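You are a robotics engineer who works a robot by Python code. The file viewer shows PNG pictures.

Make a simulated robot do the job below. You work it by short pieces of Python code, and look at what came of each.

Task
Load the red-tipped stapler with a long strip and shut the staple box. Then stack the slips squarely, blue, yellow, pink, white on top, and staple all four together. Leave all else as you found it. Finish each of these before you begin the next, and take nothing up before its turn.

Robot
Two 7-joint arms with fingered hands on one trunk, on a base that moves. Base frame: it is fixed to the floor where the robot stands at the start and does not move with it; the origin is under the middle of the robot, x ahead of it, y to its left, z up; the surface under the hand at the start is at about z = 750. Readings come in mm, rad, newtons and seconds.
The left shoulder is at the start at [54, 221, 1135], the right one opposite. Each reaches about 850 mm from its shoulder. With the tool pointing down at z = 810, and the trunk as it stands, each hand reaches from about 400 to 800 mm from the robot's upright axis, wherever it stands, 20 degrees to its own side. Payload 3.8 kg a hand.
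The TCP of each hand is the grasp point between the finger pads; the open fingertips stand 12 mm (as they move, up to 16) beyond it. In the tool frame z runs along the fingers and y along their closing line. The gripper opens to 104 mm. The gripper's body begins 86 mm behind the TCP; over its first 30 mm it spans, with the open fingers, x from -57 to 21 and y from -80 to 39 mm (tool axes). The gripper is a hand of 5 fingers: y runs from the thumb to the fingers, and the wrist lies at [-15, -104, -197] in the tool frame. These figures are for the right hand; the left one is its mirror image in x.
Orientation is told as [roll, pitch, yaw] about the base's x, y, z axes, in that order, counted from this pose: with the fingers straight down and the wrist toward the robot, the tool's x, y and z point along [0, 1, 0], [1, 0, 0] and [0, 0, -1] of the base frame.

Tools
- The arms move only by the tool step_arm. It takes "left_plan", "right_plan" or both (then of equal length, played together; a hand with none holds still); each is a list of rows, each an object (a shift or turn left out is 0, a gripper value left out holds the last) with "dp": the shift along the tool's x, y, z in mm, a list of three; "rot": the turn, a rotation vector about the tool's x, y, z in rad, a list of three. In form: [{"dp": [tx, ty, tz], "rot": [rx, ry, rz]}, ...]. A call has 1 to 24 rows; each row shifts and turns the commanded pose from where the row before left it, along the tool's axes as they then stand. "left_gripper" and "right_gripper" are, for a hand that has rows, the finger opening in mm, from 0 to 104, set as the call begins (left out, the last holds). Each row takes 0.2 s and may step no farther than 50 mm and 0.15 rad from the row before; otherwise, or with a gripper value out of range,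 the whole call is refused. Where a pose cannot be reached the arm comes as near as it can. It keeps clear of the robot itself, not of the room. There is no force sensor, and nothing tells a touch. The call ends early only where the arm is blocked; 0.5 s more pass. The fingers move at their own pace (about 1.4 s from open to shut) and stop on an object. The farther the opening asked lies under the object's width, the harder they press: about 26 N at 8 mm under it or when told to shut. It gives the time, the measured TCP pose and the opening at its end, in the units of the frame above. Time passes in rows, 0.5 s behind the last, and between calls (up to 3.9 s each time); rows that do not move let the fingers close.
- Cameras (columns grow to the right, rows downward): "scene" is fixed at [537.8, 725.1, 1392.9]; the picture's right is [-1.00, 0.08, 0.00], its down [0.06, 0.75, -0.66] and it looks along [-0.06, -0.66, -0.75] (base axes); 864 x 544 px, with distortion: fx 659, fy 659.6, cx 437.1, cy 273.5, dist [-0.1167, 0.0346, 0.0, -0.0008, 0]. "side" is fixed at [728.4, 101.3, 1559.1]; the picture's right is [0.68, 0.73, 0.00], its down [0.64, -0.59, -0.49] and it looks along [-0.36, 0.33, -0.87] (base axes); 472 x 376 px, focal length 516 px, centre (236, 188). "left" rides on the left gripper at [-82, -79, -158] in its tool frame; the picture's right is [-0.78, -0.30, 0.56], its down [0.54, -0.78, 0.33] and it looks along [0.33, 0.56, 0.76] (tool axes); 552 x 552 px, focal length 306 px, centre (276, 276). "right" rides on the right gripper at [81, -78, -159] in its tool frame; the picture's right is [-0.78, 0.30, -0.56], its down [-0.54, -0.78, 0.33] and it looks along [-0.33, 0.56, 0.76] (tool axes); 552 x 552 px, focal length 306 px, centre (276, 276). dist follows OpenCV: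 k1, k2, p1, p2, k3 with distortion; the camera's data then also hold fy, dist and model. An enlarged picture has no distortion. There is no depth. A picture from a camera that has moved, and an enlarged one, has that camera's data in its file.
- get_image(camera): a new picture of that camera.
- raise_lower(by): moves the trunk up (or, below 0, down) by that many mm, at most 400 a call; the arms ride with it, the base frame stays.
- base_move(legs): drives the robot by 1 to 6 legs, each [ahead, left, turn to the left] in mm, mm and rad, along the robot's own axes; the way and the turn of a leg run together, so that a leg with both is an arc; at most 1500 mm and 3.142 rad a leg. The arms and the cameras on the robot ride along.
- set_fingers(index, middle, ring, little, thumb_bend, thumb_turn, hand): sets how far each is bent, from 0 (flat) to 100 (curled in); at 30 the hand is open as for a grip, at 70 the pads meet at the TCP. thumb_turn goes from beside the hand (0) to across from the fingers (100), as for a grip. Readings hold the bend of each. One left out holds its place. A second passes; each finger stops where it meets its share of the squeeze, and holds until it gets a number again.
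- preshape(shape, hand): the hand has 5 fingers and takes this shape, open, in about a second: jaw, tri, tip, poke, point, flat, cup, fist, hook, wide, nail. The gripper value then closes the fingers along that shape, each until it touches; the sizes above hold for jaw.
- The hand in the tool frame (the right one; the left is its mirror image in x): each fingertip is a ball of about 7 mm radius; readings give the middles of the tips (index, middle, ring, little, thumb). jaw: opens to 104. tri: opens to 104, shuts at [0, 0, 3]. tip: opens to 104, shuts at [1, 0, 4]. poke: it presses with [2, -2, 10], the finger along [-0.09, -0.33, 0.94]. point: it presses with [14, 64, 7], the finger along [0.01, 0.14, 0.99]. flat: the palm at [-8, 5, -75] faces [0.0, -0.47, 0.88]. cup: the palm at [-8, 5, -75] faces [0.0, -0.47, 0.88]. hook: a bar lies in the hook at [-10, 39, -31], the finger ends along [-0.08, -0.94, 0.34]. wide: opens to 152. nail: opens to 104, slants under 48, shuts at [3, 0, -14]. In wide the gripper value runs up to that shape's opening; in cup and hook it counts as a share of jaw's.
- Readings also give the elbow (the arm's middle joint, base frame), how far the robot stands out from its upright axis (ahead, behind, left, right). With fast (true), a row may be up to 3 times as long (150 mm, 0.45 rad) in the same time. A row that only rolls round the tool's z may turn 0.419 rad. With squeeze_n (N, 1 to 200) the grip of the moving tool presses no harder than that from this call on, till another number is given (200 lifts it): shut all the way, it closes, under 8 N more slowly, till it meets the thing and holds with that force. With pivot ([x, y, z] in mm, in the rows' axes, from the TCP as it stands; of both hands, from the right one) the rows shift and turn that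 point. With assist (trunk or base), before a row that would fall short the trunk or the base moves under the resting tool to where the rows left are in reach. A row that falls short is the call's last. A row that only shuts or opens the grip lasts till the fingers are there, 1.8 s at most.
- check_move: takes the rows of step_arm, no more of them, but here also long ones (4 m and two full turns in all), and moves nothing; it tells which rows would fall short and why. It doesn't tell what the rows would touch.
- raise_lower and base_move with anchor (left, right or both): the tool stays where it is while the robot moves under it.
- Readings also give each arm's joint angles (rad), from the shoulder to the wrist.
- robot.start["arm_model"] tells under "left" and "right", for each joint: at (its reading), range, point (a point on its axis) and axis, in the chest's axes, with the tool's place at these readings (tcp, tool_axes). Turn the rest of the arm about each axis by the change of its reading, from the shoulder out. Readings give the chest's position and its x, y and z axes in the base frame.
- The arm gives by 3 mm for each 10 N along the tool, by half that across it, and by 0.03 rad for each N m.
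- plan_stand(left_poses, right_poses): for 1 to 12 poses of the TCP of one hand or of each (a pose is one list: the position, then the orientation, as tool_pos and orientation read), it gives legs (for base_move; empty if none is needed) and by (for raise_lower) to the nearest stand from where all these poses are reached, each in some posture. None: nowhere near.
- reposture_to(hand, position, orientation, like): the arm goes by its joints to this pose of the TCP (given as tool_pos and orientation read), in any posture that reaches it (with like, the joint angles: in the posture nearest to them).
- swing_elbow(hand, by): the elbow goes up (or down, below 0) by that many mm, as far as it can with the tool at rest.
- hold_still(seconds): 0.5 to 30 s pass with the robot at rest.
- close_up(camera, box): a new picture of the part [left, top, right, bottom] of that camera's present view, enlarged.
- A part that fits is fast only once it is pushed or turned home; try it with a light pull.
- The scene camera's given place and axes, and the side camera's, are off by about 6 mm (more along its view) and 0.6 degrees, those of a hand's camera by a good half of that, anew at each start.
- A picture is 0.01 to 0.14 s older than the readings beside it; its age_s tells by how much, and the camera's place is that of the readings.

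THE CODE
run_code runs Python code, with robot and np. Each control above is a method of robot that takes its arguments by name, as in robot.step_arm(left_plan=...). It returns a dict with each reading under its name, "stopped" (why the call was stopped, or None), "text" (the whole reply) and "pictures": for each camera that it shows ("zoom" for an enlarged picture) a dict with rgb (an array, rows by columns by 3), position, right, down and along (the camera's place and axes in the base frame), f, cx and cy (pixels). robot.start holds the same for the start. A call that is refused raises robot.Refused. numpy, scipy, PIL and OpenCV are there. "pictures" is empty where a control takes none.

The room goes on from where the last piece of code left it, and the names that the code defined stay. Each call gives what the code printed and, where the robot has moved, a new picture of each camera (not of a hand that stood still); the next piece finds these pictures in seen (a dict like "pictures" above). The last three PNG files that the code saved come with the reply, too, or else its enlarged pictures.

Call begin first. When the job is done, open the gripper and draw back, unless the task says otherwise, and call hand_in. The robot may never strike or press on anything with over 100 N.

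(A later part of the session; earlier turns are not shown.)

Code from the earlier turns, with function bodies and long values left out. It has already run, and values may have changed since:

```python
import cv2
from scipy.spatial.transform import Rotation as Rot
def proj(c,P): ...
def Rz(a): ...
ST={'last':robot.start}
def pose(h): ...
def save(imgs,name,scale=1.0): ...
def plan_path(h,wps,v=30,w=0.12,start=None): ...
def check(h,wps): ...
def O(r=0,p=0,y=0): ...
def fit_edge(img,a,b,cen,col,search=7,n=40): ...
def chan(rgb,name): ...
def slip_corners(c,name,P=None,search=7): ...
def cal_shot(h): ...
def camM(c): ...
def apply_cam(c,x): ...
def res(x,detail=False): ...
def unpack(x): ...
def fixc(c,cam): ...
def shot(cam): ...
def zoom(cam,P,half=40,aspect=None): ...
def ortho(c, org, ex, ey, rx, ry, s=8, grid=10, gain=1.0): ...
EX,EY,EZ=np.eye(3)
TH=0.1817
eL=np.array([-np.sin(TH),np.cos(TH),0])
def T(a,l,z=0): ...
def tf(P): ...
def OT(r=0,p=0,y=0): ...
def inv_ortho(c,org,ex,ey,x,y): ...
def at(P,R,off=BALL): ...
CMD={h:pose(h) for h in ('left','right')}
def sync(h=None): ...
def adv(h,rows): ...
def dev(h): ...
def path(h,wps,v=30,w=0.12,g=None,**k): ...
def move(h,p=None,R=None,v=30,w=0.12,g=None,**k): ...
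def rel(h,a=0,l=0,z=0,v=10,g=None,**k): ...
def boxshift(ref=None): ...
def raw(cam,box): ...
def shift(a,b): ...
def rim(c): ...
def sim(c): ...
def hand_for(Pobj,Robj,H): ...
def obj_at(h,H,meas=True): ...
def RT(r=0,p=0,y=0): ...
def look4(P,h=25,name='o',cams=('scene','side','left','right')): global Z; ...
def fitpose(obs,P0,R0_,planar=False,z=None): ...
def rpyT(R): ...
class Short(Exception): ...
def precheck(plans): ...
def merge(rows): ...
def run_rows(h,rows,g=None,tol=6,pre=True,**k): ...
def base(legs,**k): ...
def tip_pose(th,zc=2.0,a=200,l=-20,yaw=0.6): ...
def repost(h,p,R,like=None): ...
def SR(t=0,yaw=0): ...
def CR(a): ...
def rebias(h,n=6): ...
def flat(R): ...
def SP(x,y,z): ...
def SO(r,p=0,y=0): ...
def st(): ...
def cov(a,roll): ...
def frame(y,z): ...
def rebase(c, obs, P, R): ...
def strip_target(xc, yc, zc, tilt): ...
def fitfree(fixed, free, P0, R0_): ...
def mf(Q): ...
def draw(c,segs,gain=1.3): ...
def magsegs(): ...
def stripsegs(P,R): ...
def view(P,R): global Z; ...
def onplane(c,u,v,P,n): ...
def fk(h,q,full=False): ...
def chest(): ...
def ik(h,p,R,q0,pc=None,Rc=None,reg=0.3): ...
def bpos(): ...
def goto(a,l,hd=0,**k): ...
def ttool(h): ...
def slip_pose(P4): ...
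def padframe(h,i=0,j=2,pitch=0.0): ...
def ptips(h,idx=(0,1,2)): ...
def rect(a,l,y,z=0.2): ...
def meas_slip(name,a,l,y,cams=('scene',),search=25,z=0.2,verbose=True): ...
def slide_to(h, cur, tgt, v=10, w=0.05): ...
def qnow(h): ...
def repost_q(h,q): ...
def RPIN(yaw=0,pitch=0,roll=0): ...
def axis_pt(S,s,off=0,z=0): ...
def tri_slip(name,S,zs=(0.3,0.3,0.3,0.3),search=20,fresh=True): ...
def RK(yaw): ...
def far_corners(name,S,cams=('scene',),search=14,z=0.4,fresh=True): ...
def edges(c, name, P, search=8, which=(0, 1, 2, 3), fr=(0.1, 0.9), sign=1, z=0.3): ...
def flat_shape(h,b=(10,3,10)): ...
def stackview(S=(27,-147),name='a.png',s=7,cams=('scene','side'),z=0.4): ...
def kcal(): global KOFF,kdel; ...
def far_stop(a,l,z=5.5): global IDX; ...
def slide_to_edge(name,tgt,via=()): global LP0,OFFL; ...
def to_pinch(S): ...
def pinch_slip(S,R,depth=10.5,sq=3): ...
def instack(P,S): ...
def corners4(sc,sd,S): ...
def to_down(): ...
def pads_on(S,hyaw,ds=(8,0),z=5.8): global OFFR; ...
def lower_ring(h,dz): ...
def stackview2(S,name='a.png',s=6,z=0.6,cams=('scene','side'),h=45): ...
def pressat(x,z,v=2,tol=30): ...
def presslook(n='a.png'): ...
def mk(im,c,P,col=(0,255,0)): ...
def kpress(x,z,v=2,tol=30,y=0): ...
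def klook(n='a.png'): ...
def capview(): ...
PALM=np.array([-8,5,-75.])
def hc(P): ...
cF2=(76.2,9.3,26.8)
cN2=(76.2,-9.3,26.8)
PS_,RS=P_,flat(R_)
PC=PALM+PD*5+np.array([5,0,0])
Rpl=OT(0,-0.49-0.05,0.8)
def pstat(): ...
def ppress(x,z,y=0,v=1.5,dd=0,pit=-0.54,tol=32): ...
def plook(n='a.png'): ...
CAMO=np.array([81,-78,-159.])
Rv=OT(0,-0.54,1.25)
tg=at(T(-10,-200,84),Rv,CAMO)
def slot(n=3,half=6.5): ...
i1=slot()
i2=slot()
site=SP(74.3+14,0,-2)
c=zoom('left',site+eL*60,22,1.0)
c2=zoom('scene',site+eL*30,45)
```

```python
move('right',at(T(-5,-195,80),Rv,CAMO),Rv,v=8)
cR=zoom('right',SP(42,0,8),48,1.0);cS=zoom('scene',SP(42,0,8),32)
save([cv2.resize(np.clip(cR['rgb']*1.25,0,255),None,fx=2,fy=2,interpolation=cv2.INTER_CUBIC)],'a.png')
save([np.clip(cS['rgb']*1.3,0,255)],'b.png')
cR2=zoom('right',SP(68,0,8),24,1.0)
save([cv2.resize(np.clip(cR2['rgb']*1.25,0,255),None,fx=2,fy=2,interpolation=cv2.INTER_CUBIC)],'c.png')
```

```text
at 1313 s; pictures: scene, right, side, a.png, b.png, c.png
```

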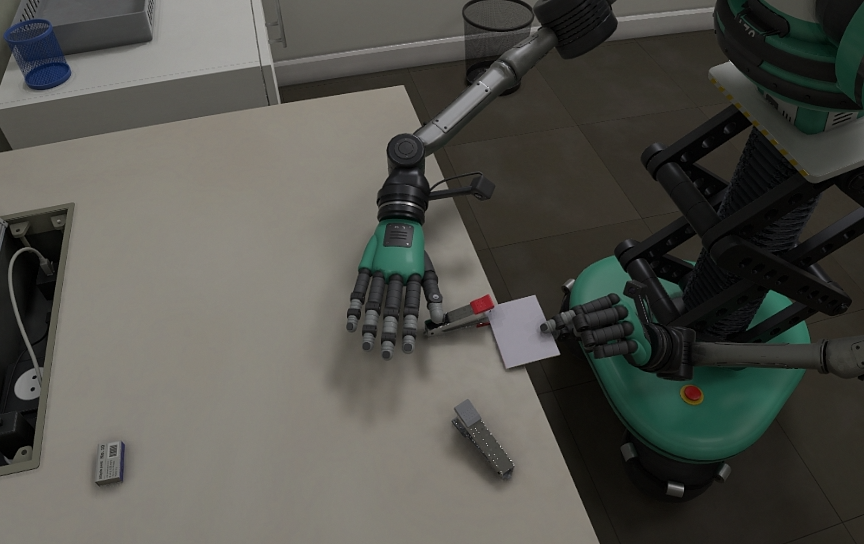

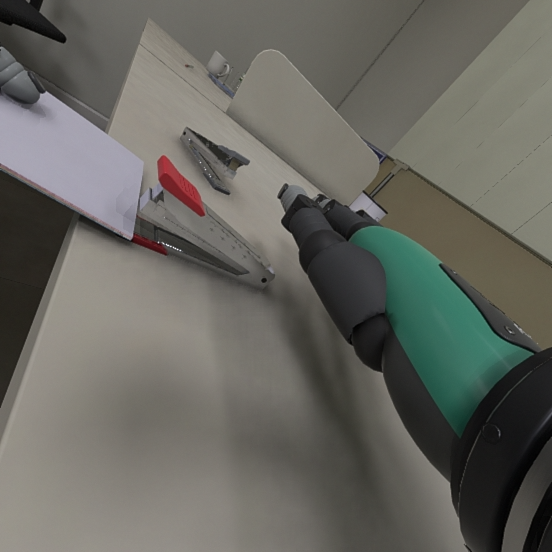

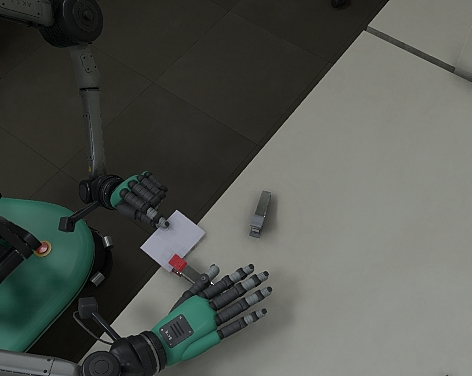

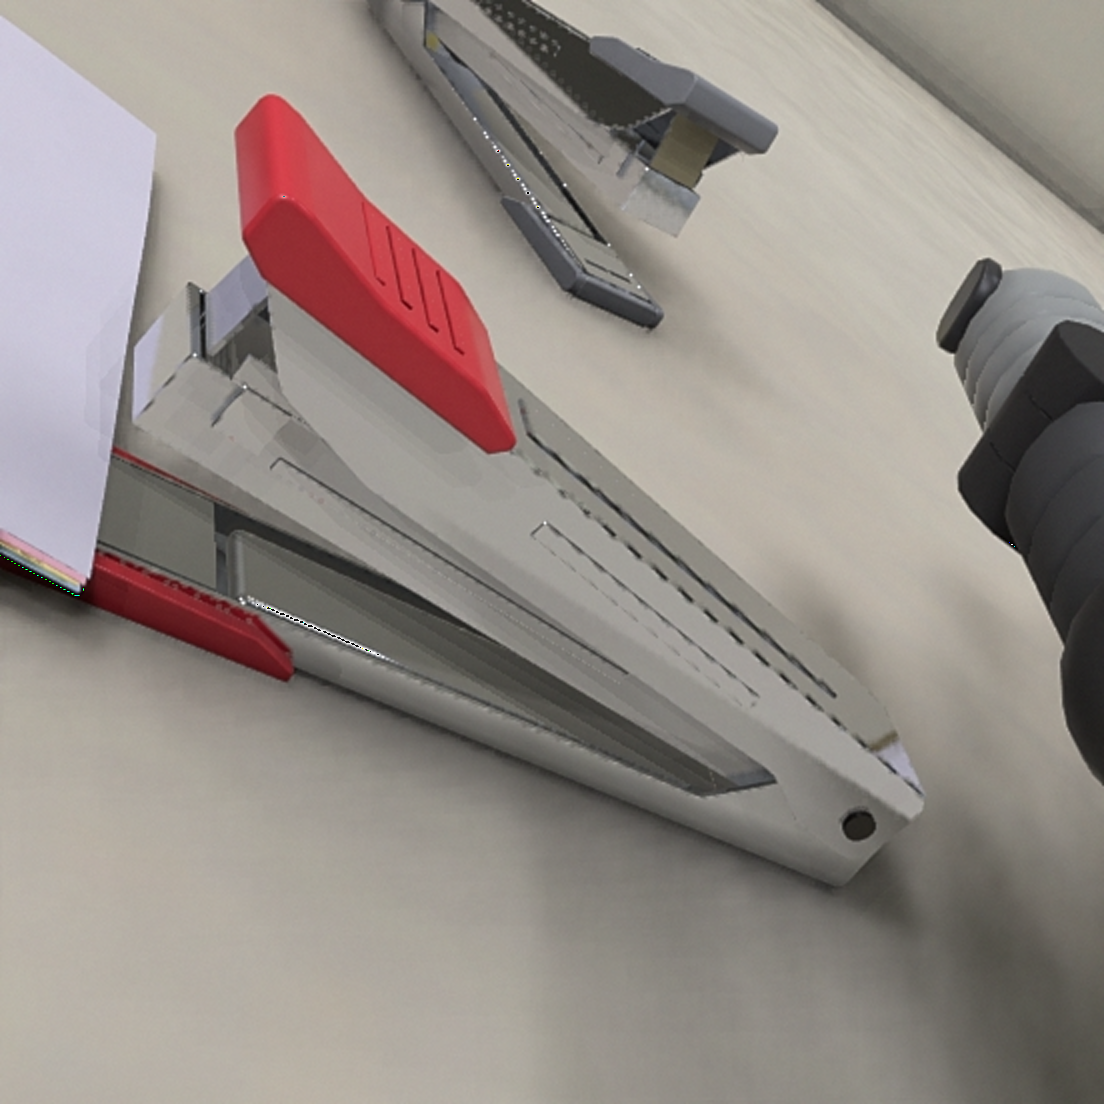

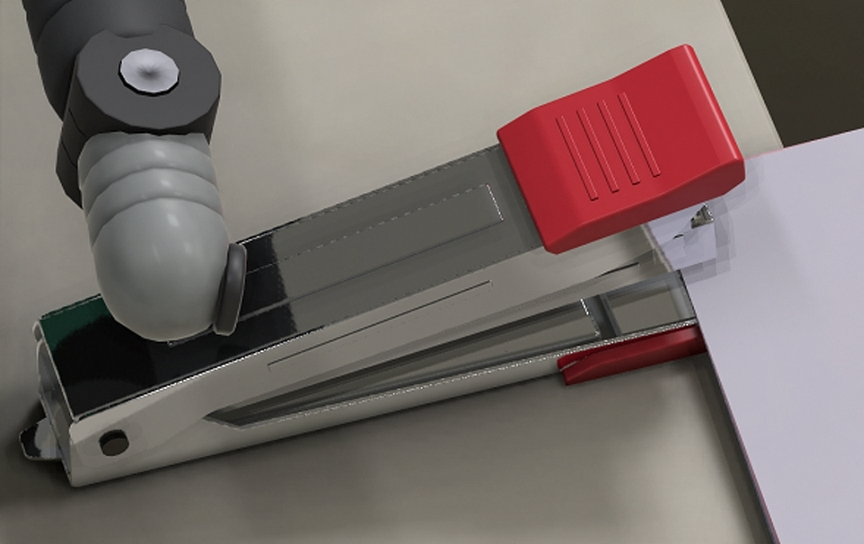

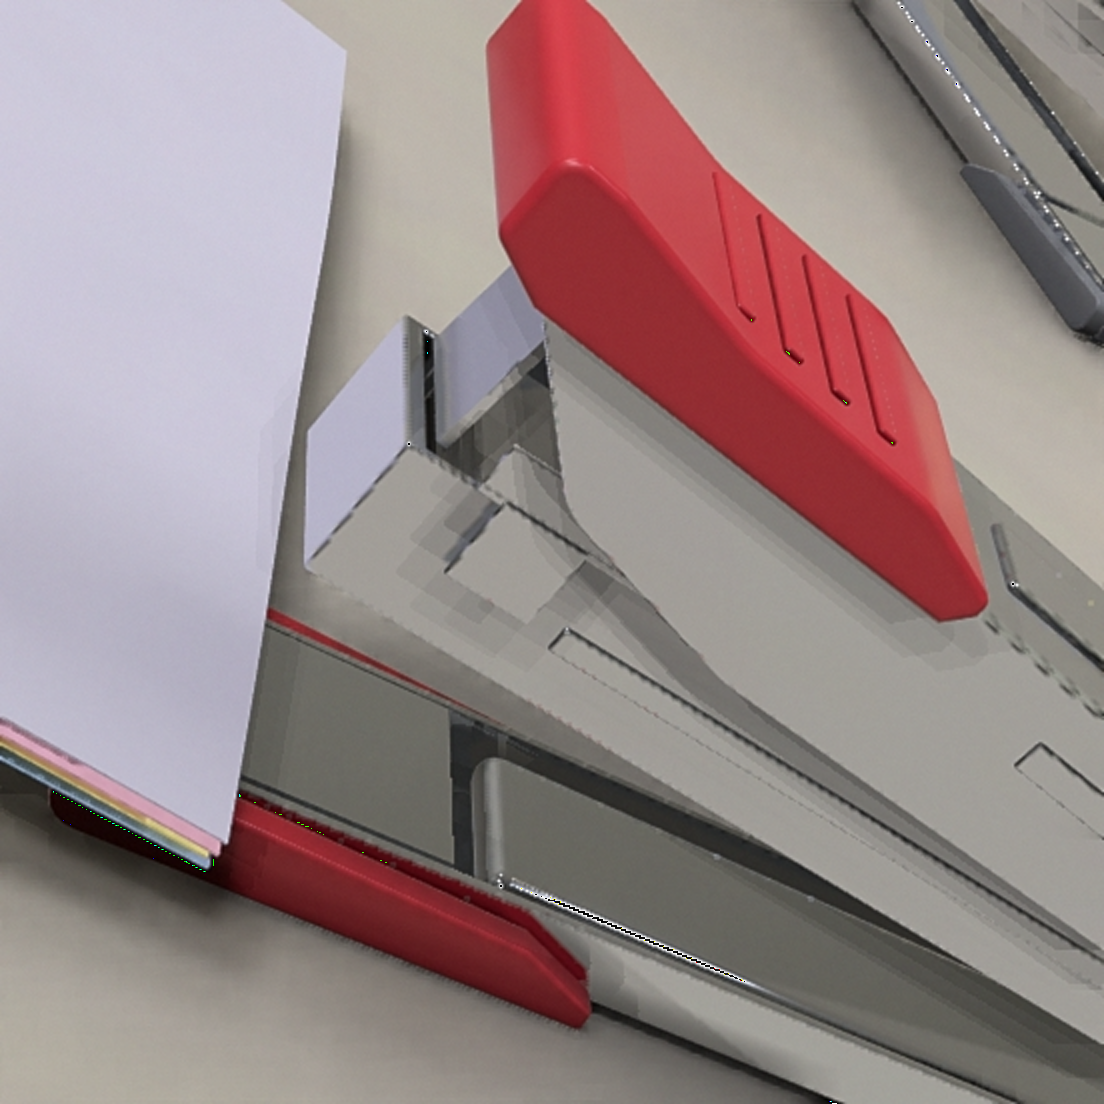

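```python
obs=[(cS,cF2,689,46),(cS,cN2,742,155),(cS,(0,-8.6,0),113,442),(cR,(0,8.6,0),859/2,824/2),(cR,cF2,283/2,197/2),(cR,cN2,272/2,96/2)]
P_,R_,e=fitpose(obs,PS_,RS,planar=True)
print(tf(P_),np.arctan2((Rz(-TH)@R_)[1,0],(Rz(-TH)@R_)[0,0]),e)
PS_,RS=P_,flat(R_)
def sp(c,u,v,y):
    return (RS.T@(onplane(c,u,v,SP(0,y,0),RS[:,1])-PS_)).round(1)
print('pin',sp(cR,859/2,824/2,8.6),'base rear bottom',sp(cR,838/2,886/2,8.0))
for nm,u,v,y in [('lip top',572,160,9.3),('cap bottom front',535,305,9.3),('cap bottom rear',940,620,9.3),('rim front',410,445,5.8),('nose bottom',308,566,5.8),('blade tip',445,447,4.6),('inner top',513,448,5.5),('anvil edge',245,780,6.5),('anvil rear',455,862,6.5),('red base bottom rear',583,1027,9.3),('red base top',240,803,9.3),('red base front',55,795,9.3),('cover side low',720,680,8.0),('cover side front',570,515,8.0)]:
    print(nm,sp(cR2,u/2,v/2,y))
```

```text
[ 92.97 -59.69   8.98] -3.1108630901599397 1.0779607202082093
pin [1.7 8.6 0.4] base rear bottom [-2.4  8.  -7.6]
lip top [77.   9.3 27.5]
cap bottom front [75.4  9.3 21.7]
cap bottom rear [54.9  9.3 17.8]
rim front [75.7  5.8 12.3]
nose bottom [76.5  5.8  5.4]
blade tip [74.2  4.6 12.4]
inner top [72.2  5.5 14.2]
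anvil edge [74.4  6.5 -4.8]
anvil rear [65.2  6.5 -4.5]
red base bottom rear [57.4  9.3 -8.2]
red base top [74.8  9.3 -4.2]
red base front [80.9  9.3 -7.2]
cover side low [60.8  8.  10. ]
cover side front [69.7  8.  13.8]
at 1313 s; pictures: none, as the robot has not moved
```

```python
def fkw(h):
    r=ST['last'];C=np.array(r['chest axes']).T;c0=np.array(r['chest position'])
    p,R=fk(h,np.array(r[h+'_joint angles']))
    return c0+C@p,C@R
def flex(h):
    p,R=fkw(h);pm,Rm=pose(h)
    return R.T@(pm-p),Rot.from_matrix(R.T@Rm).as_rotvec()*1000
print(flex('right'),flex('left'))
rel('left',z=-2.5,v=1.5)
rel('left',a=13,v=2)
rel('right',z=45,v=10)
look4(SP(70,-15,0),50,'o',cams=('scene','side'))
LIP=SP(76,0,27)
move('right',at(LIP+EZ*60,Rpl,PC),Rpl,v=15,w=0.06)
print(flex('right'))
```

```text
(array([1.03, 0.87, 1.48]), array([0.64, 0.11, 2.31])) (array([ 1.69,  0.57, -0.69]), array([ 0.5 ,  0.38, -0.47]))
(array([-1.42,  0.22,  0.47]), array([1.43, 0.25, 1.04]))
at 1319 s; pictures: scene, right, left, side, o1.png
```

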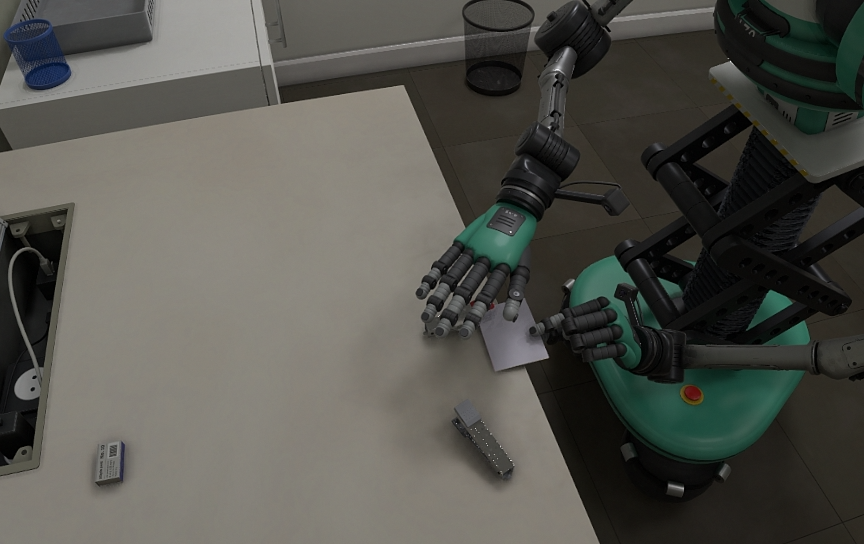

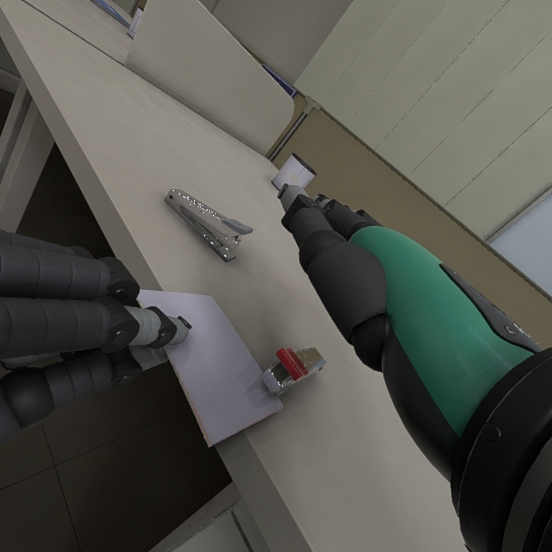

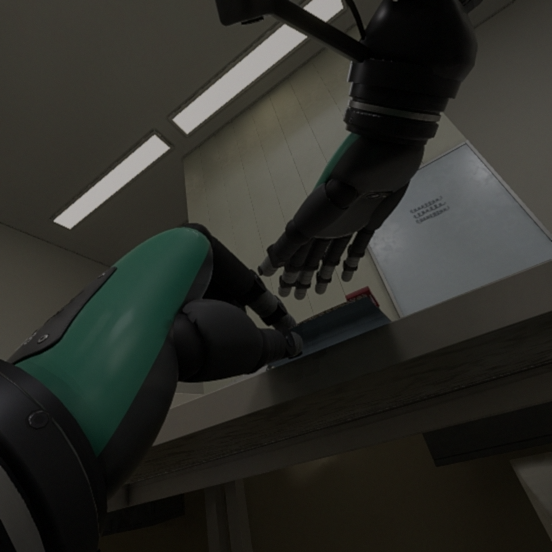

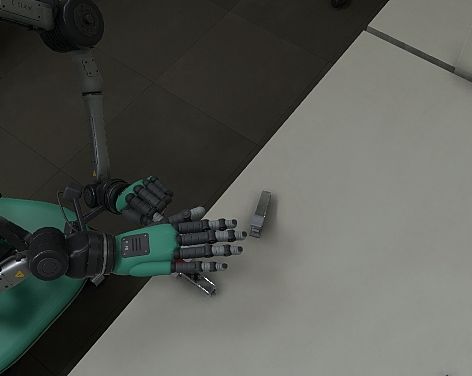

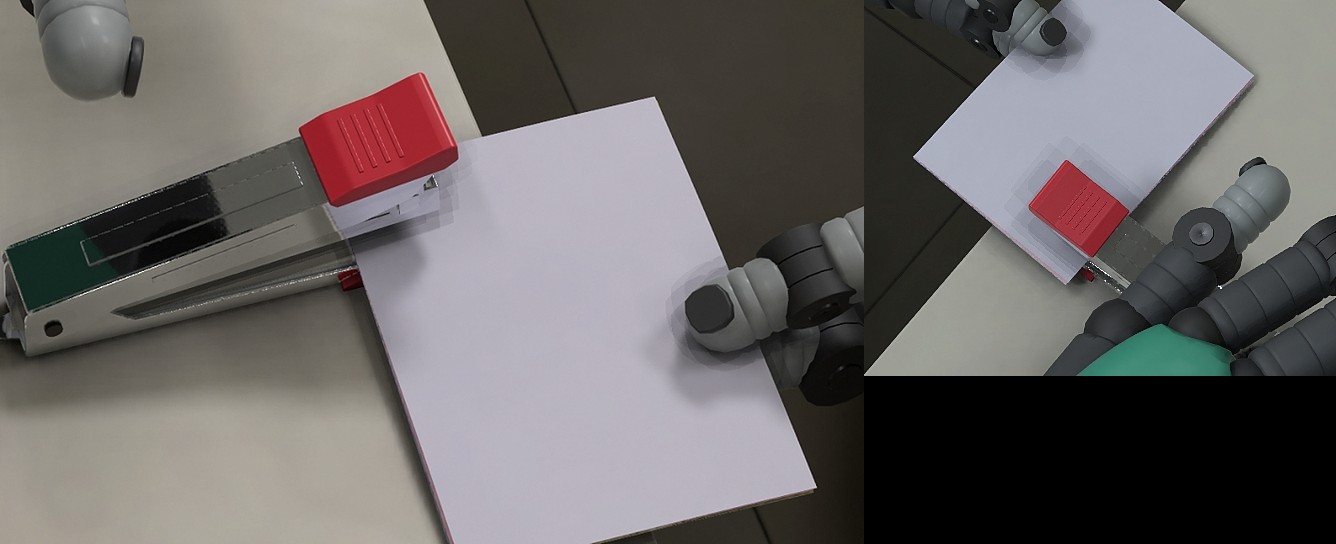

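```python
LOG=[]
def plog(x,z,**k):
    ppress(x,z,**k)
    f=flex('right');r=ST['last']
    LOG.append(dict(z=z,cmd=CMD['right'],pose=pose('right'),q=np.array(r['right_joint angles']),c0=np.array(r['chest position']),C=np.array(r['chest axes']).T,flex=f,fk=fkw('right')))
    print('    flex',f[0].round(1),f[1].round(0),'q',r['right_joint angles'],'chest',r['chest position'],np.round(r['chest axes'][0],4))
move('right',at(LIP+EZ*12,Rpl,PC),Rpl,v=6)
plog(76,29,v=2)
plog(77,24)
plog(78,19)
rel('left',z=-4,v=1.5)
plog(78.5,15,y=0.5)
plog(79,9,y=0.5,dd=-1)
plog(79,3,y=0.5,dd=-1.5)
plog(79,-3,y=0.5,dd=-2)
plog(78.5,-9,y=0.5,dd=-2.5)
plook('a.png')
```

```text
right off by [ 2.45  1.24 -2.33] [-1.2  -1.23 -8.73]
cmd (76, 0, 29, 0) palm [73.8 -1.4 26.7] dev [ 2.5  1.2 -2.3] rot [-1. -1. -9.] bend [0.0, 0.0, 0.0, 0.0, 71.0, 0.0] tipz [38. 41. 40. 38. 39.] left [ 1.3 -0.5  1.6]
    flex [-2.5  0.3  0.5] [-0. -3.  1.] q [0.953, 0.014, -1.155, 1.258, 0.101, -0.468, 0.597] chest [-51.4, -52.8, 1076.3] [ 0.96  0.18 -0.24]
cmd (77, 0, 24, 0) palm [76.  -1.9 22.7] dev [ 1.1  1.9 -1.2] rot [ 1. -1. -5.] bend [0.0, 0.0, 0.0, 0.0, 71.0, 0.0] tipz [34. 37. 36. 34. 35.] left [ 1.2 -0.6  1.7]
    flex [-2.1  0.1  0.2] [ 0. -1. -3.] q [0.942, 0.01, -1.152, 1.251, 0.089, -0.459, 0.599] chest [-51.6, -52.9, 1076.4] [ 0.96  0.18 -0.24]
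cmd (78, 0, 19, 0) palm [76.  -2.  18.1] dev [ 2.1  1.7 -0.9] rot [-3.  0. -7.] bend [0.0, 0.0, 0.0, 0.0, 71.0, 0.0] tipz [29. 32. 31. 29. 30.] left [ 1.1 -0.6  1.7]
    flex [-2.6  1.4  0.4] [ 1. -2. -0.] q [0.934, 0.009, -1.152, 1.244, 0.08, -0.452, 0.599] chest [-51.8, -52.9, 1076.3] [ 0.96  0.18 -0.24]
left off by [ 0.44 -0.84  3.45] [ 3.69  6.21 -0.08]
cmd (78.5, 0.5, 15, 0) palm [78.2 -1.1 15.8] dev [0.5 1.2 0.8] rot [-4. -1. -8.] bend [0.0, 0.0, 0.0, 0.0, 71.0, 0.0] tipz [27. 30. 29. 27. 27.] left [ 0.3 -0.9  3.3]
    flex [-1.3  1.1 -1.8] [-1. -0. -0.] q [0.927, 0.007, -1.15, 1.237, 0.07, -0.447, 0.599] chest [-51.8, -52.9, 1076.3] [ 0.96  0.18 -0.24]
cmd (79, 0.5, 9, -1) palm [78.9 -1.9 10.7] dev [1.  2.7 1.6] rot [-5. -1. -7.] bend [0.0, 0.0, 0.0, 0.0, 71.0, 0.0] tipz [22. 24. 24. 22. 22.] left [ 0.2 -1.   3.4]
    flex [0.4 0.3 0.8] [ 0. -0. -1.] q [0.922, 0.007, -1.148, 1.232, 0.065, -0.44, 0.599] chest [-52.0, -53.0, 1076.4] [ 0.96  0.18 -0.23]
right off by [0.54 2.67 7.27] [-4.43 -1.67 -7.27]
cmd (79, 0.5, 3, -1.5) palm [79.7 -1.6 10.3] dev [0.5 2.7 7.3] rot [-4. -2. -7.] bend [0.0, 0.0, 0.0, 0.0, 71.0, 0.0] tipz [22. 24. 23. 22. 22.] left [-0.  -1.3  3.7]
    flex [-0.4  0.2 -0.2] [-1. -2.  1.] q [0.92, 0.005, -1.15, 1.227, 0.066, -0.435, 0.597] chest [-51.8, -53.3, 1077.1] [ 0.96  0.18 -0.23]
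right off by [ 0.27  4.67 10.67] [-1.08 -2.54 -3.24]
cmd (79, 0.5, -3, -2) palm [80.3 -2.9  7.7] dev [ 0.3  4.7 10.7] rot [-1. -3. -3.] bend [0.0, 0.0, 0.0, 0.0, 71.0, 0.0] tipz [19. 22. 21. 19. 20.] left [-0.6 -0.8  4.3]
    flex [2.4 0.5 1.7] [-1.  2.  1.] q [0.92, 0.002, -1.15, 1.216, 0.065, -0.424, 0.595] chest [-52.4, -55.0, 1077.1] [ 0.96  0.18 -0.23]
right off by [-0.59  3.92 15.67] [-3.7  -2.39  0.73]
cmd (78.5, 0.5, -9, -2.5) palm [80.9 -1.9  6.7] dev [-0.6  3.9 15.7] rot [-4. -2.  1.] bend [0.0, 0.0, 0.0, 0.0, 71.0, 0.0] tipz [18. 21. 20. 18. 18.] left [-1.  -0.8  4.5]
    flex [ 1.  -0.5  1. ] [ 2.  1. -0.] q [0.92, 0.0, -1.152, 1.211, 0.066, -0.419, 0.593] chest [-52.8, -55.2, 1077.1] [ 0.96  0.18 -0.23]
at 1331 s; pictures: scene, right, side, a.png
```

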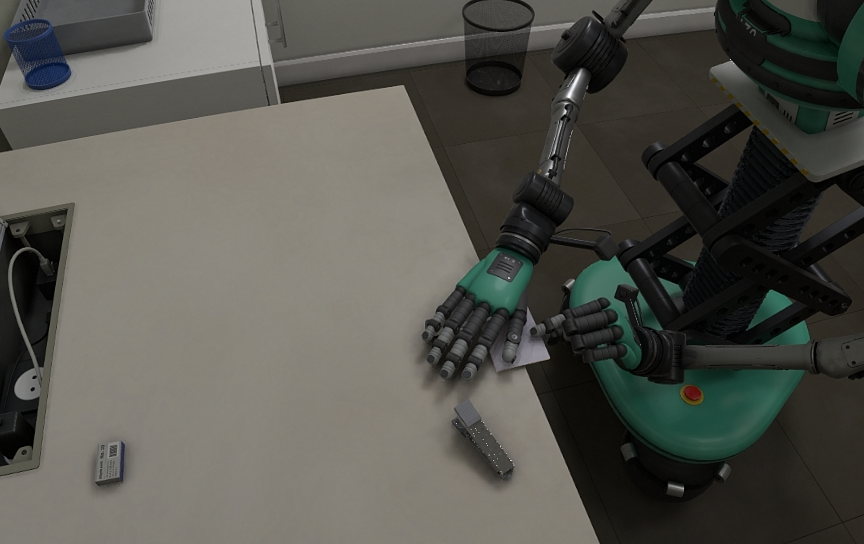

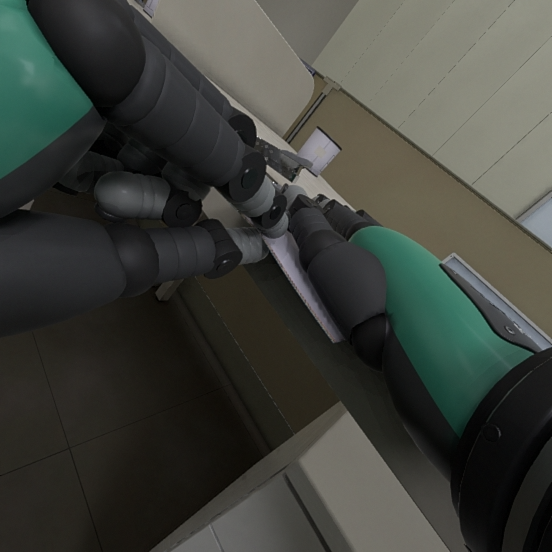

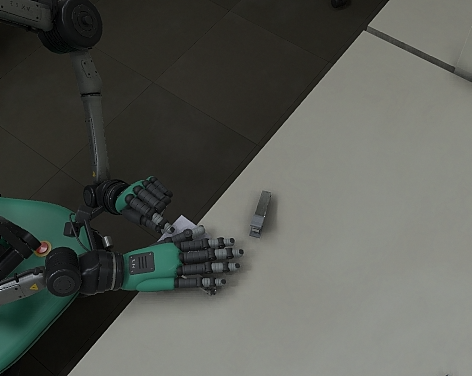

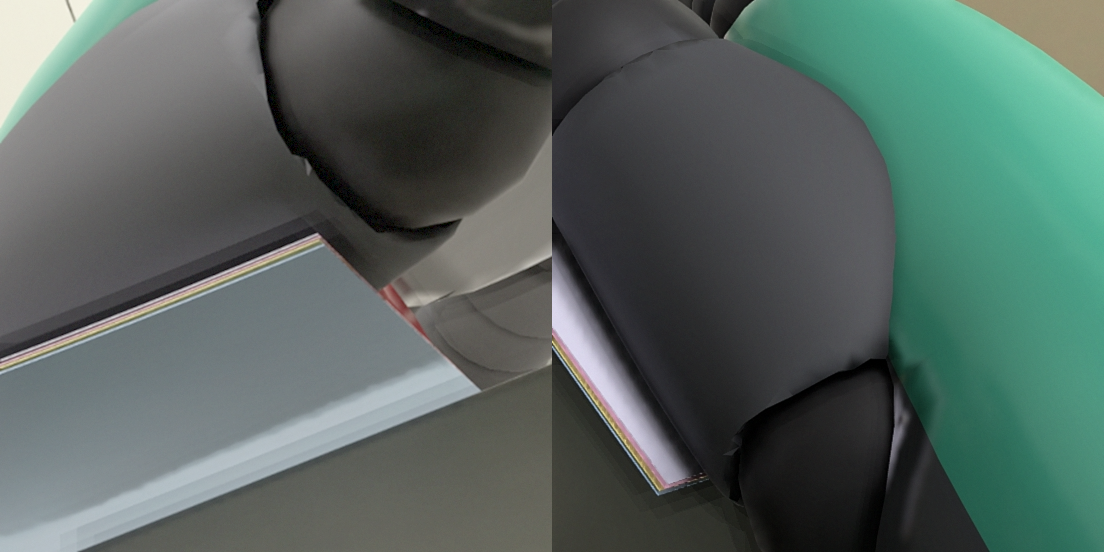

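```python
def fkdev():
    p,R=fkw('right');pc,Rc=CMD['right']
    d=tf(p+R@PC)-tf(pc+Rc@PC);a=Rz(-TH)@Rot.from_matrix(R@Rc.T).as_rotvec()*1000
    xd=np.array([-0.717,0.697,0]);dd=np.array([0.697,0.717,0])
    return np.round([d@xd,d@dd,d[2]],1),np.round([-a@xd,a@dd,a[2]],1)
print('palm dev (x,distal,z), rot (fingers-up, roll, yaw)',fkdev())
for dd in (-0.3,-4.7,-2.5):
    plog(78.5,-9,y=0.5,dd=dd,v=1)
    print('    ',fkdev())
for L in LOG:
    p,R=L['fk'];pc,Rc=L['cmd'];d=tf(p+R@PC)-tf(pc+Rc@PC);a=Rz(-TH)@Rot.from_matrix(R@Rc.T).as_rotvec()*1000
    xd=np.array([-0.717,0.697,0]);dv=np.array([0.697,0.717,0])
    ca=Rz(-TH)@Rot.from_matrix(L['C']@LOG[0]['C'].T).as_rotvec()*1000
    print(L['z'],np.round([d@xd,d@dv,d[2]],1),np.round([-a@xd,a@dv,a[2]],1),'chest rot',ca.round(1),(Rz(-TH)@(L['c0']-LOG[0]['c0'])).round(1))
```

```text
palm dev (x,distal,z), rot (fingers-up, roll, yaw) (array([ 2.5,  2.3, 16.8]), array([ 0.7, -5.3,  0.1]))
right off by [-0.87  3.03 15.97] [-1.3  -7.09 -1.31]
cmd (78.5, 0.5, -9, -0.3) palm [80.  -2.5  6.9] dev [-0.9  3.  16. ] rot [-1. -7. -1.] bend [0.0, 0.0, 0.0, 0.0, 71.0, 0.0] tipz [19. 21. 21. 19. 19.] left [-2.3 -1.3  3.8]
    flex [1.  0.9 1.8] [ 0. -1. -2.] q [0.915, -0.007, -1.147, 1.201, 0.056, -0.412, 0.595] chest [-53.0, -57.1, 1078.2] [ 0.96  0.18 -0.23]
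     (array([ 2. , -0.4, 16.9]), array([ 4.4, -4.2, -2.1]))
right off by [ 1.77  4.44 15.97] [-9.46  3.17  1.75]
cmd (78.5, 0.5, -9, -4.7) palm [79.7 -1.2  7.2] dev [ 1.8  4.4 16. ] rot [-9.  3.  2.] bend [0.0, 0.0, 0.0, 0.0, 71.0, 0.0] tipz [18. 20. 20. 18. 18.] left [-1.3 -0.1  4.7]
    flex [-1.1  0.4  0. ] [ 2.  1. -1.] q [0.922, 0.003, -1.155, 1.216, 0.077, -0.428, 0.588] chest [-52.7, -54.1, 1076.8] [ 0.96  0.18 -0.23]
     (array([ 3.2,  4.6, 16. ]), array([-7.3, -4.5,  0.4]))
right off by [ 0.45  2.92 16.17] [-6.93 -2.85  0.2 ]
cmd (78.5, 0.5, -9, -2.5) palm [79.9 -1.1  7.3] dev [ 0.5  2.9 16.2] rot [-7. -3.  0.] bend [0.0, 0.0, 0.0, 0.0, 71.0, 0.0] tipz [18. 21. 20. 19. 19.] left [-1.5 -0.4  5. ]
    flex [-1.6  0.5  0.2] [-0. -1.  1.] q [0.92, 0.002, -1.154, 1.215, 0.07, -0.424, 0.59] chest [-53.1, -54.4, 1076.8] [ 0.96  0.18 -0.23]
     (array([ 3.7,  2.1, 16.2]), array([-3.1, -6.5,  1. ]))
29 [ 1.8  2.1 -2.1] [-0.   0.4 -6.3] chest rot [ 0. -0. -0.] [0. 0. 0.]
24 [ 2.7  1.9 -1.2] [ 1.1  2.2 -6.3] chest rot [ 0.1 -0.3 -0. ] [-0.2 -0.1  0.1]
19 [ 2.5  1.4 -1.3] [-1.3 -0.2 -6.1] chest rot [ 0.1 -0.4 -0. ] [-0.4 -0.   0. ]
15 [ 2.3  1.4 -1.3] [-3.2 -3.3 -7.8] chest rot [ 0.1 -0.4 -0. ] [-0.4 -0.   0. ]
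9 [1.3 2.  2.2] [-2.5 -3.5 -8.5] chest rot [ 0.1 -0.7  0. ] [-0.6 -0.1  0.1]
3 [2.2 2.4 7.1] [-3.1 -2.9 -5.3] chest rot [ 0.4 -1.3 -0.1] [-0.5 -0.4  0.8]
-3 [ 1.1  2.2 11.8] [ 0.2 -4.5 -3.3] chest rot [ 0.9 -2.4 -0.1] [-1.4 -2.   0.8]
-9 [ 2.5  2.3 16.8] [ 0.7 -5.3  0.1] chest rot [ 1.  -2.8 -0. ] [-1.8 -2.1  0.8]
-9 [ 2.  -0.4 16.9] [ 4.4 -4.2 -2.1] chest rot [ 1.6 -3.5 -0.2] [-2.4 -3.9  1.9]
-9 [ 3.2  4.6 16. ] [-7.3 -4.5  0.4] chest rot [ 0.7 -2.6  0.1] [-1.5 -1.   0.5]
-9 [ 3.7  2.1 16.2] [-3.1 -6.5  1. ] chest rot [ 0.9 -2.9 -0.1] [-2.  -1.3  0.5]
at 1334 s; pictures: scene, side
```

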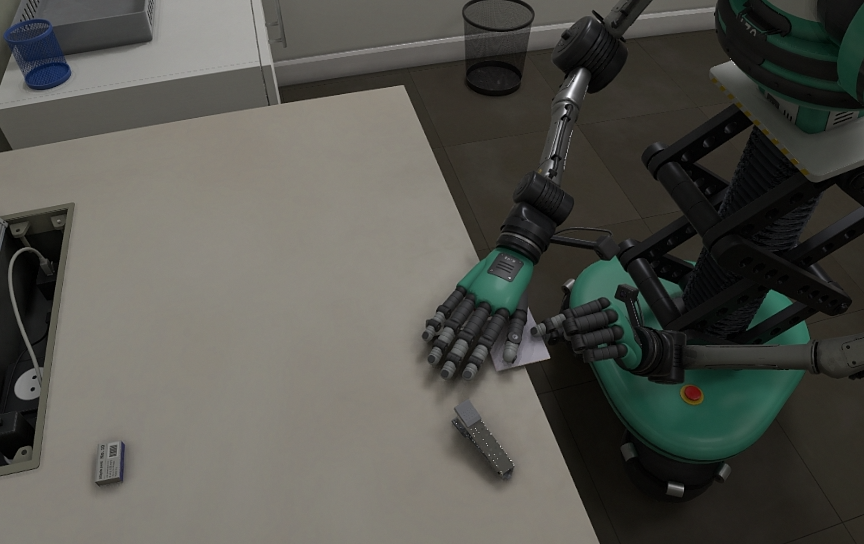

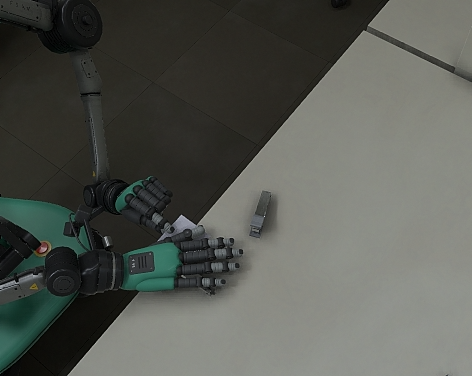

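```python
def handz():
    c=zoom('left',SP(76,0,14),26,1.0);return np.clip((c['rgb']/255.)**0.6*330,0,255)
hs=[handz()]
for z,dd in [(-13,-3.0),(-16,-3.4),(-19,-3.8)]:
    plog(78.5,z,y=0.5,dd=dd,v=1.5,tol=40);print('    ',fkdev(),'fk palm',(RS.T@(fkw('right')[0]+fkw('right')[1]@PC-PS_)).round(1))
    hs.append(handz())
save(hs,'a.png',0.7)
look4(SP(30,0,0),50,'o',cams=('scene','side'))
```

```text
right off by [ 0.84  4.08 18.47] [-4.77 -4.93  0.19]
cmd (78.5, 0.5, -13, -3.0) palm [80.  -1.8  5.5] dev [ 0.8  4.1 18.5] rot [-5. -5.  0.] bend [0.0, 0.0, 0.0, 0.0, 71.0, 0.0] tipz [17. 20. 19. 19. 17.] left [-0.1 -0.4  4.9]
    flex [-1.6  0.4  0.4] [ 2. -1.  1.] q [0.916, -0.002, -1.15, 1.208, 0.063, -0.415, 0.59] chest [-53.8, -54.6, 1075.7] [ 0.96  0.18 -0.23]
     (array([ 4.3,  2.8, 18.6]), array([ 2.4, -6.2,  1.2])) fk palm [81.6 -2.4  5.6]
right off by [-0.24  4.72 20.07] [-4.39 -8.87  0.63]
cmd (78.5, 0.5, -16, -3.4) palm [81.6 -2.2  4. ] dev [-0.2  4.7 20.1] rot [-4. -9.  1.] bend [0.0, 0.0, 0.0, 0.0, 70.0, 0.0] tipz [16. 18. 18. 18. 14.] left [-0.2 -0.4  5.1]
    flex [-0.1  0.1 -0.4] [2. 1. 1.] q [0.911, -0.005, -1.147, 1.201, 0.052, -0.408, 0.59] chest [-54.1, -54.7, 1075.7] [ 0.96  0.18 -0.23]
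     (array([ 4.3,  3. , 19.5]), array([  4.8, -10.5,   0.9])) fk palm [81.7 -2.3  3.5]
right off by [-0.35  5.08 22.87] [-6.28 -9.42  3.6 ]
cmd (78.5, 0.5, -19, -3.8) palm [82.  -2.3  3.8] dev [-0.4  5.1 22.9] rot [-6. -9.  4.] bend [0.0, 0.0, 0.0, 1.0, 32.0, 0.0] tipz [15. 18. 17. 17. 16.] left [-0.4 -0.5  5.2]
    flex [2.2 0.2 0.3] [-1.  1.  0.] q [0.915, -0.003, -1.152, 1.199, 0.059, -0.408, 0.588] chest [-53.1, -55.8, 1077.0] [ 0.96  0.18 -0.23]
     (array([ 2.3,  3. , 23. ]), array([  1.5, -12.3,   2.9])) fk palm [80.7 -0.6  4. ]
at 1337 s; pictures: scene, side, a.png, o1.png
```

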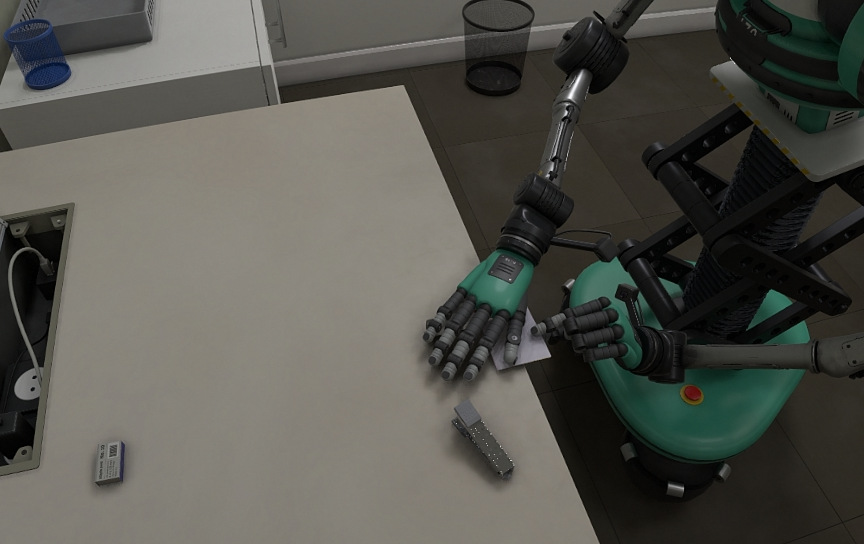

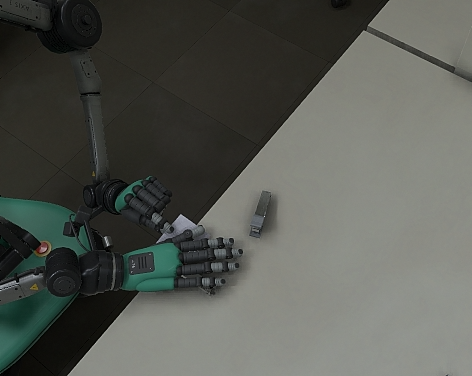

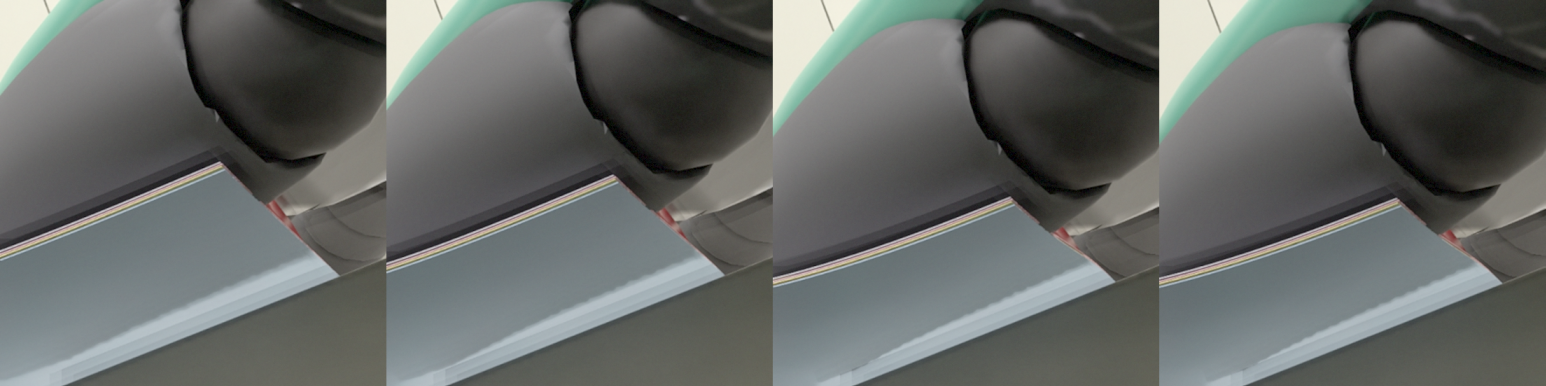

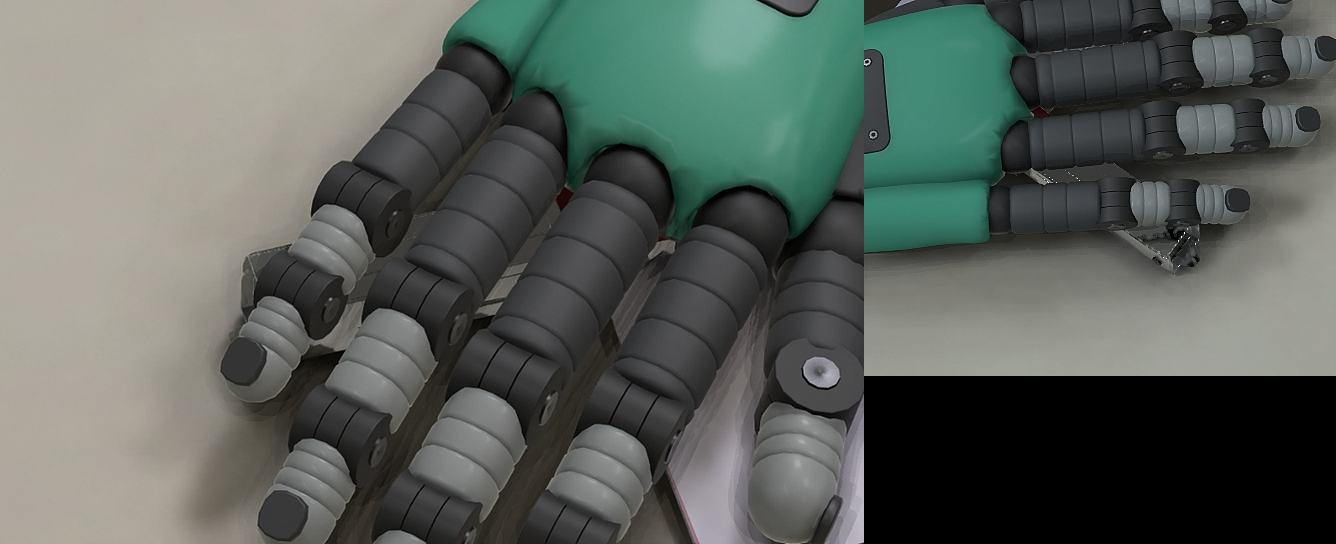

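```python
plog(79,-9,y=0.5,dd=-2.5,v=3,tol=40)
plog(79,-1,y=0.5,dd=-1.7,v=3)
plog(79,8,y=0.5,dd=-1,v=3)
ppress(78.5,15,y=0.5,v=2)
rel('left',z=3,v=1.5)
ppress(77,23,v=2)
ppress(76,32,v=3)
ppress(76,90,v=10)
move('right',at(T(40,-200,110),OT(0,-0.49,1.0),PALM),OT(0,-0.49,1.0),v=25,w=0.08)
look4(SP(76,0,0),25,'o',cams=('scene','side','left','right'))
```

```text
right off by [-0.13  4.25 13.57] [ -7.49 -10.64  -1.42]
cmd (79, 0.5, -9, -2.5) palm [81.5 -2.6  4.5] dev [-0.1  4.3 13.6] rot [ -7. -11.  -1.] bend [0.0, 0.0, 0.0, 0.0, 70.0, 0.0] tipz [16. 19. 18. 17. 15.] left [-1.5  0.   3.7]
    flex [ 0.1  0.2 -0.1] [-0. -1. -0.] q [0.908, -0.003, -1.143, 1.21, 0.051, -0.417, 0.586] chest [-53.2, -53.8, 1076.0] [ 0.96  0.18 -0.23]
right off by [-0.77  2.68  6.27] [ -5.6  -10.09  -5.4 ]
cmd (79, 0.5, -1, -1.7) palm [81.7 -1.5  5.2] dev [-0.8  2.7  6.3] rot [ -6. -10.  -5.] bend [0.0, 0.0, 0.0, 1.0, 70.0, 0.0] tipz [17. 20. 19. 17. 15.] left [-1.   0.3  3.4]
    flex [ 0.1 -0.9  0.9] [-0. -0. -0.] q [0.902, -0.003, -1.136, 1.216, 0.044, -0.421, 0.586] chest [-52.6, -53.6, 1077.7] [ 0.96  0.18 -0.23]
cmd (79, 0.5, 8, -1) palm [80.2 -1.2  9.2] dev [-0.2  2.   1.2] rot [-4. -4. -8.] bend [0.0, 0.0, 0.0, 1.0, 70.0, 0.0] tipz [21. 23. 22. 20. 20.] left [-0.1 -0.2  2.7]
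    flex [ 0.9 -2.1  0.5] [0. 0. 1.] q [0.922, 0.007, -1.155, 1.23, 0.051, -0.435, 0.613] chest [-49.9, -52.9, 1077.5] [ 0.96  0.18 -0.24]
cmd (78.5, 0.5, 15, 0) palm [76.5 -1.3 13.5] dev [ 2.   1.5 -1.5] rot [-3.  0. -6.] bend [0.0, 0.0, 0.0, 0.0, 70.0, 0.0] tipz [25. 27. 26. 26. 24.] left [ 0.2 -0.2  2.4]
cmd (77, 0, 23, 0) palm [75.6 -1.4 21.3] dev [ 1.4  1.4 -1.7] rot [ 1.  1. -5.] bend [0.0, 0.0, 0.0, 0.0, 70.0, 0.0] tipz [33. 35. 34. 34. 32.] left [ 0.5 -1.1  2.5]
right off by [ 0.73  2.37 -3.73] [-0.6  -0.61 -6.21]
cmd (76, 0, 32, 0) palm [75.4 -2.5 28.3] dev [ 0.7  2.4 -3.7] rot [-1. -1. -6.] bend [0.0, 0.0, 0.0, 0.0, 70.0, 0.0] tipz [40. 42. 41. 41. 39.] left [ 0.6 -1.   2.2]
cmd (76, 0, 90, 0) palm [74.7 -2.2 89.8] dev [ 1.6  2.  -0.2] rot [-2. -2. -8.] bend [0.0, 0.0, 0.0, 0.0, 70.0, 0.0] tipz [101. 104. 103. 102. 100.] left [ 0.6 -0.9  2.1]
at 1348 s; pictures: scene, right, side, o1.png, o2.png
```

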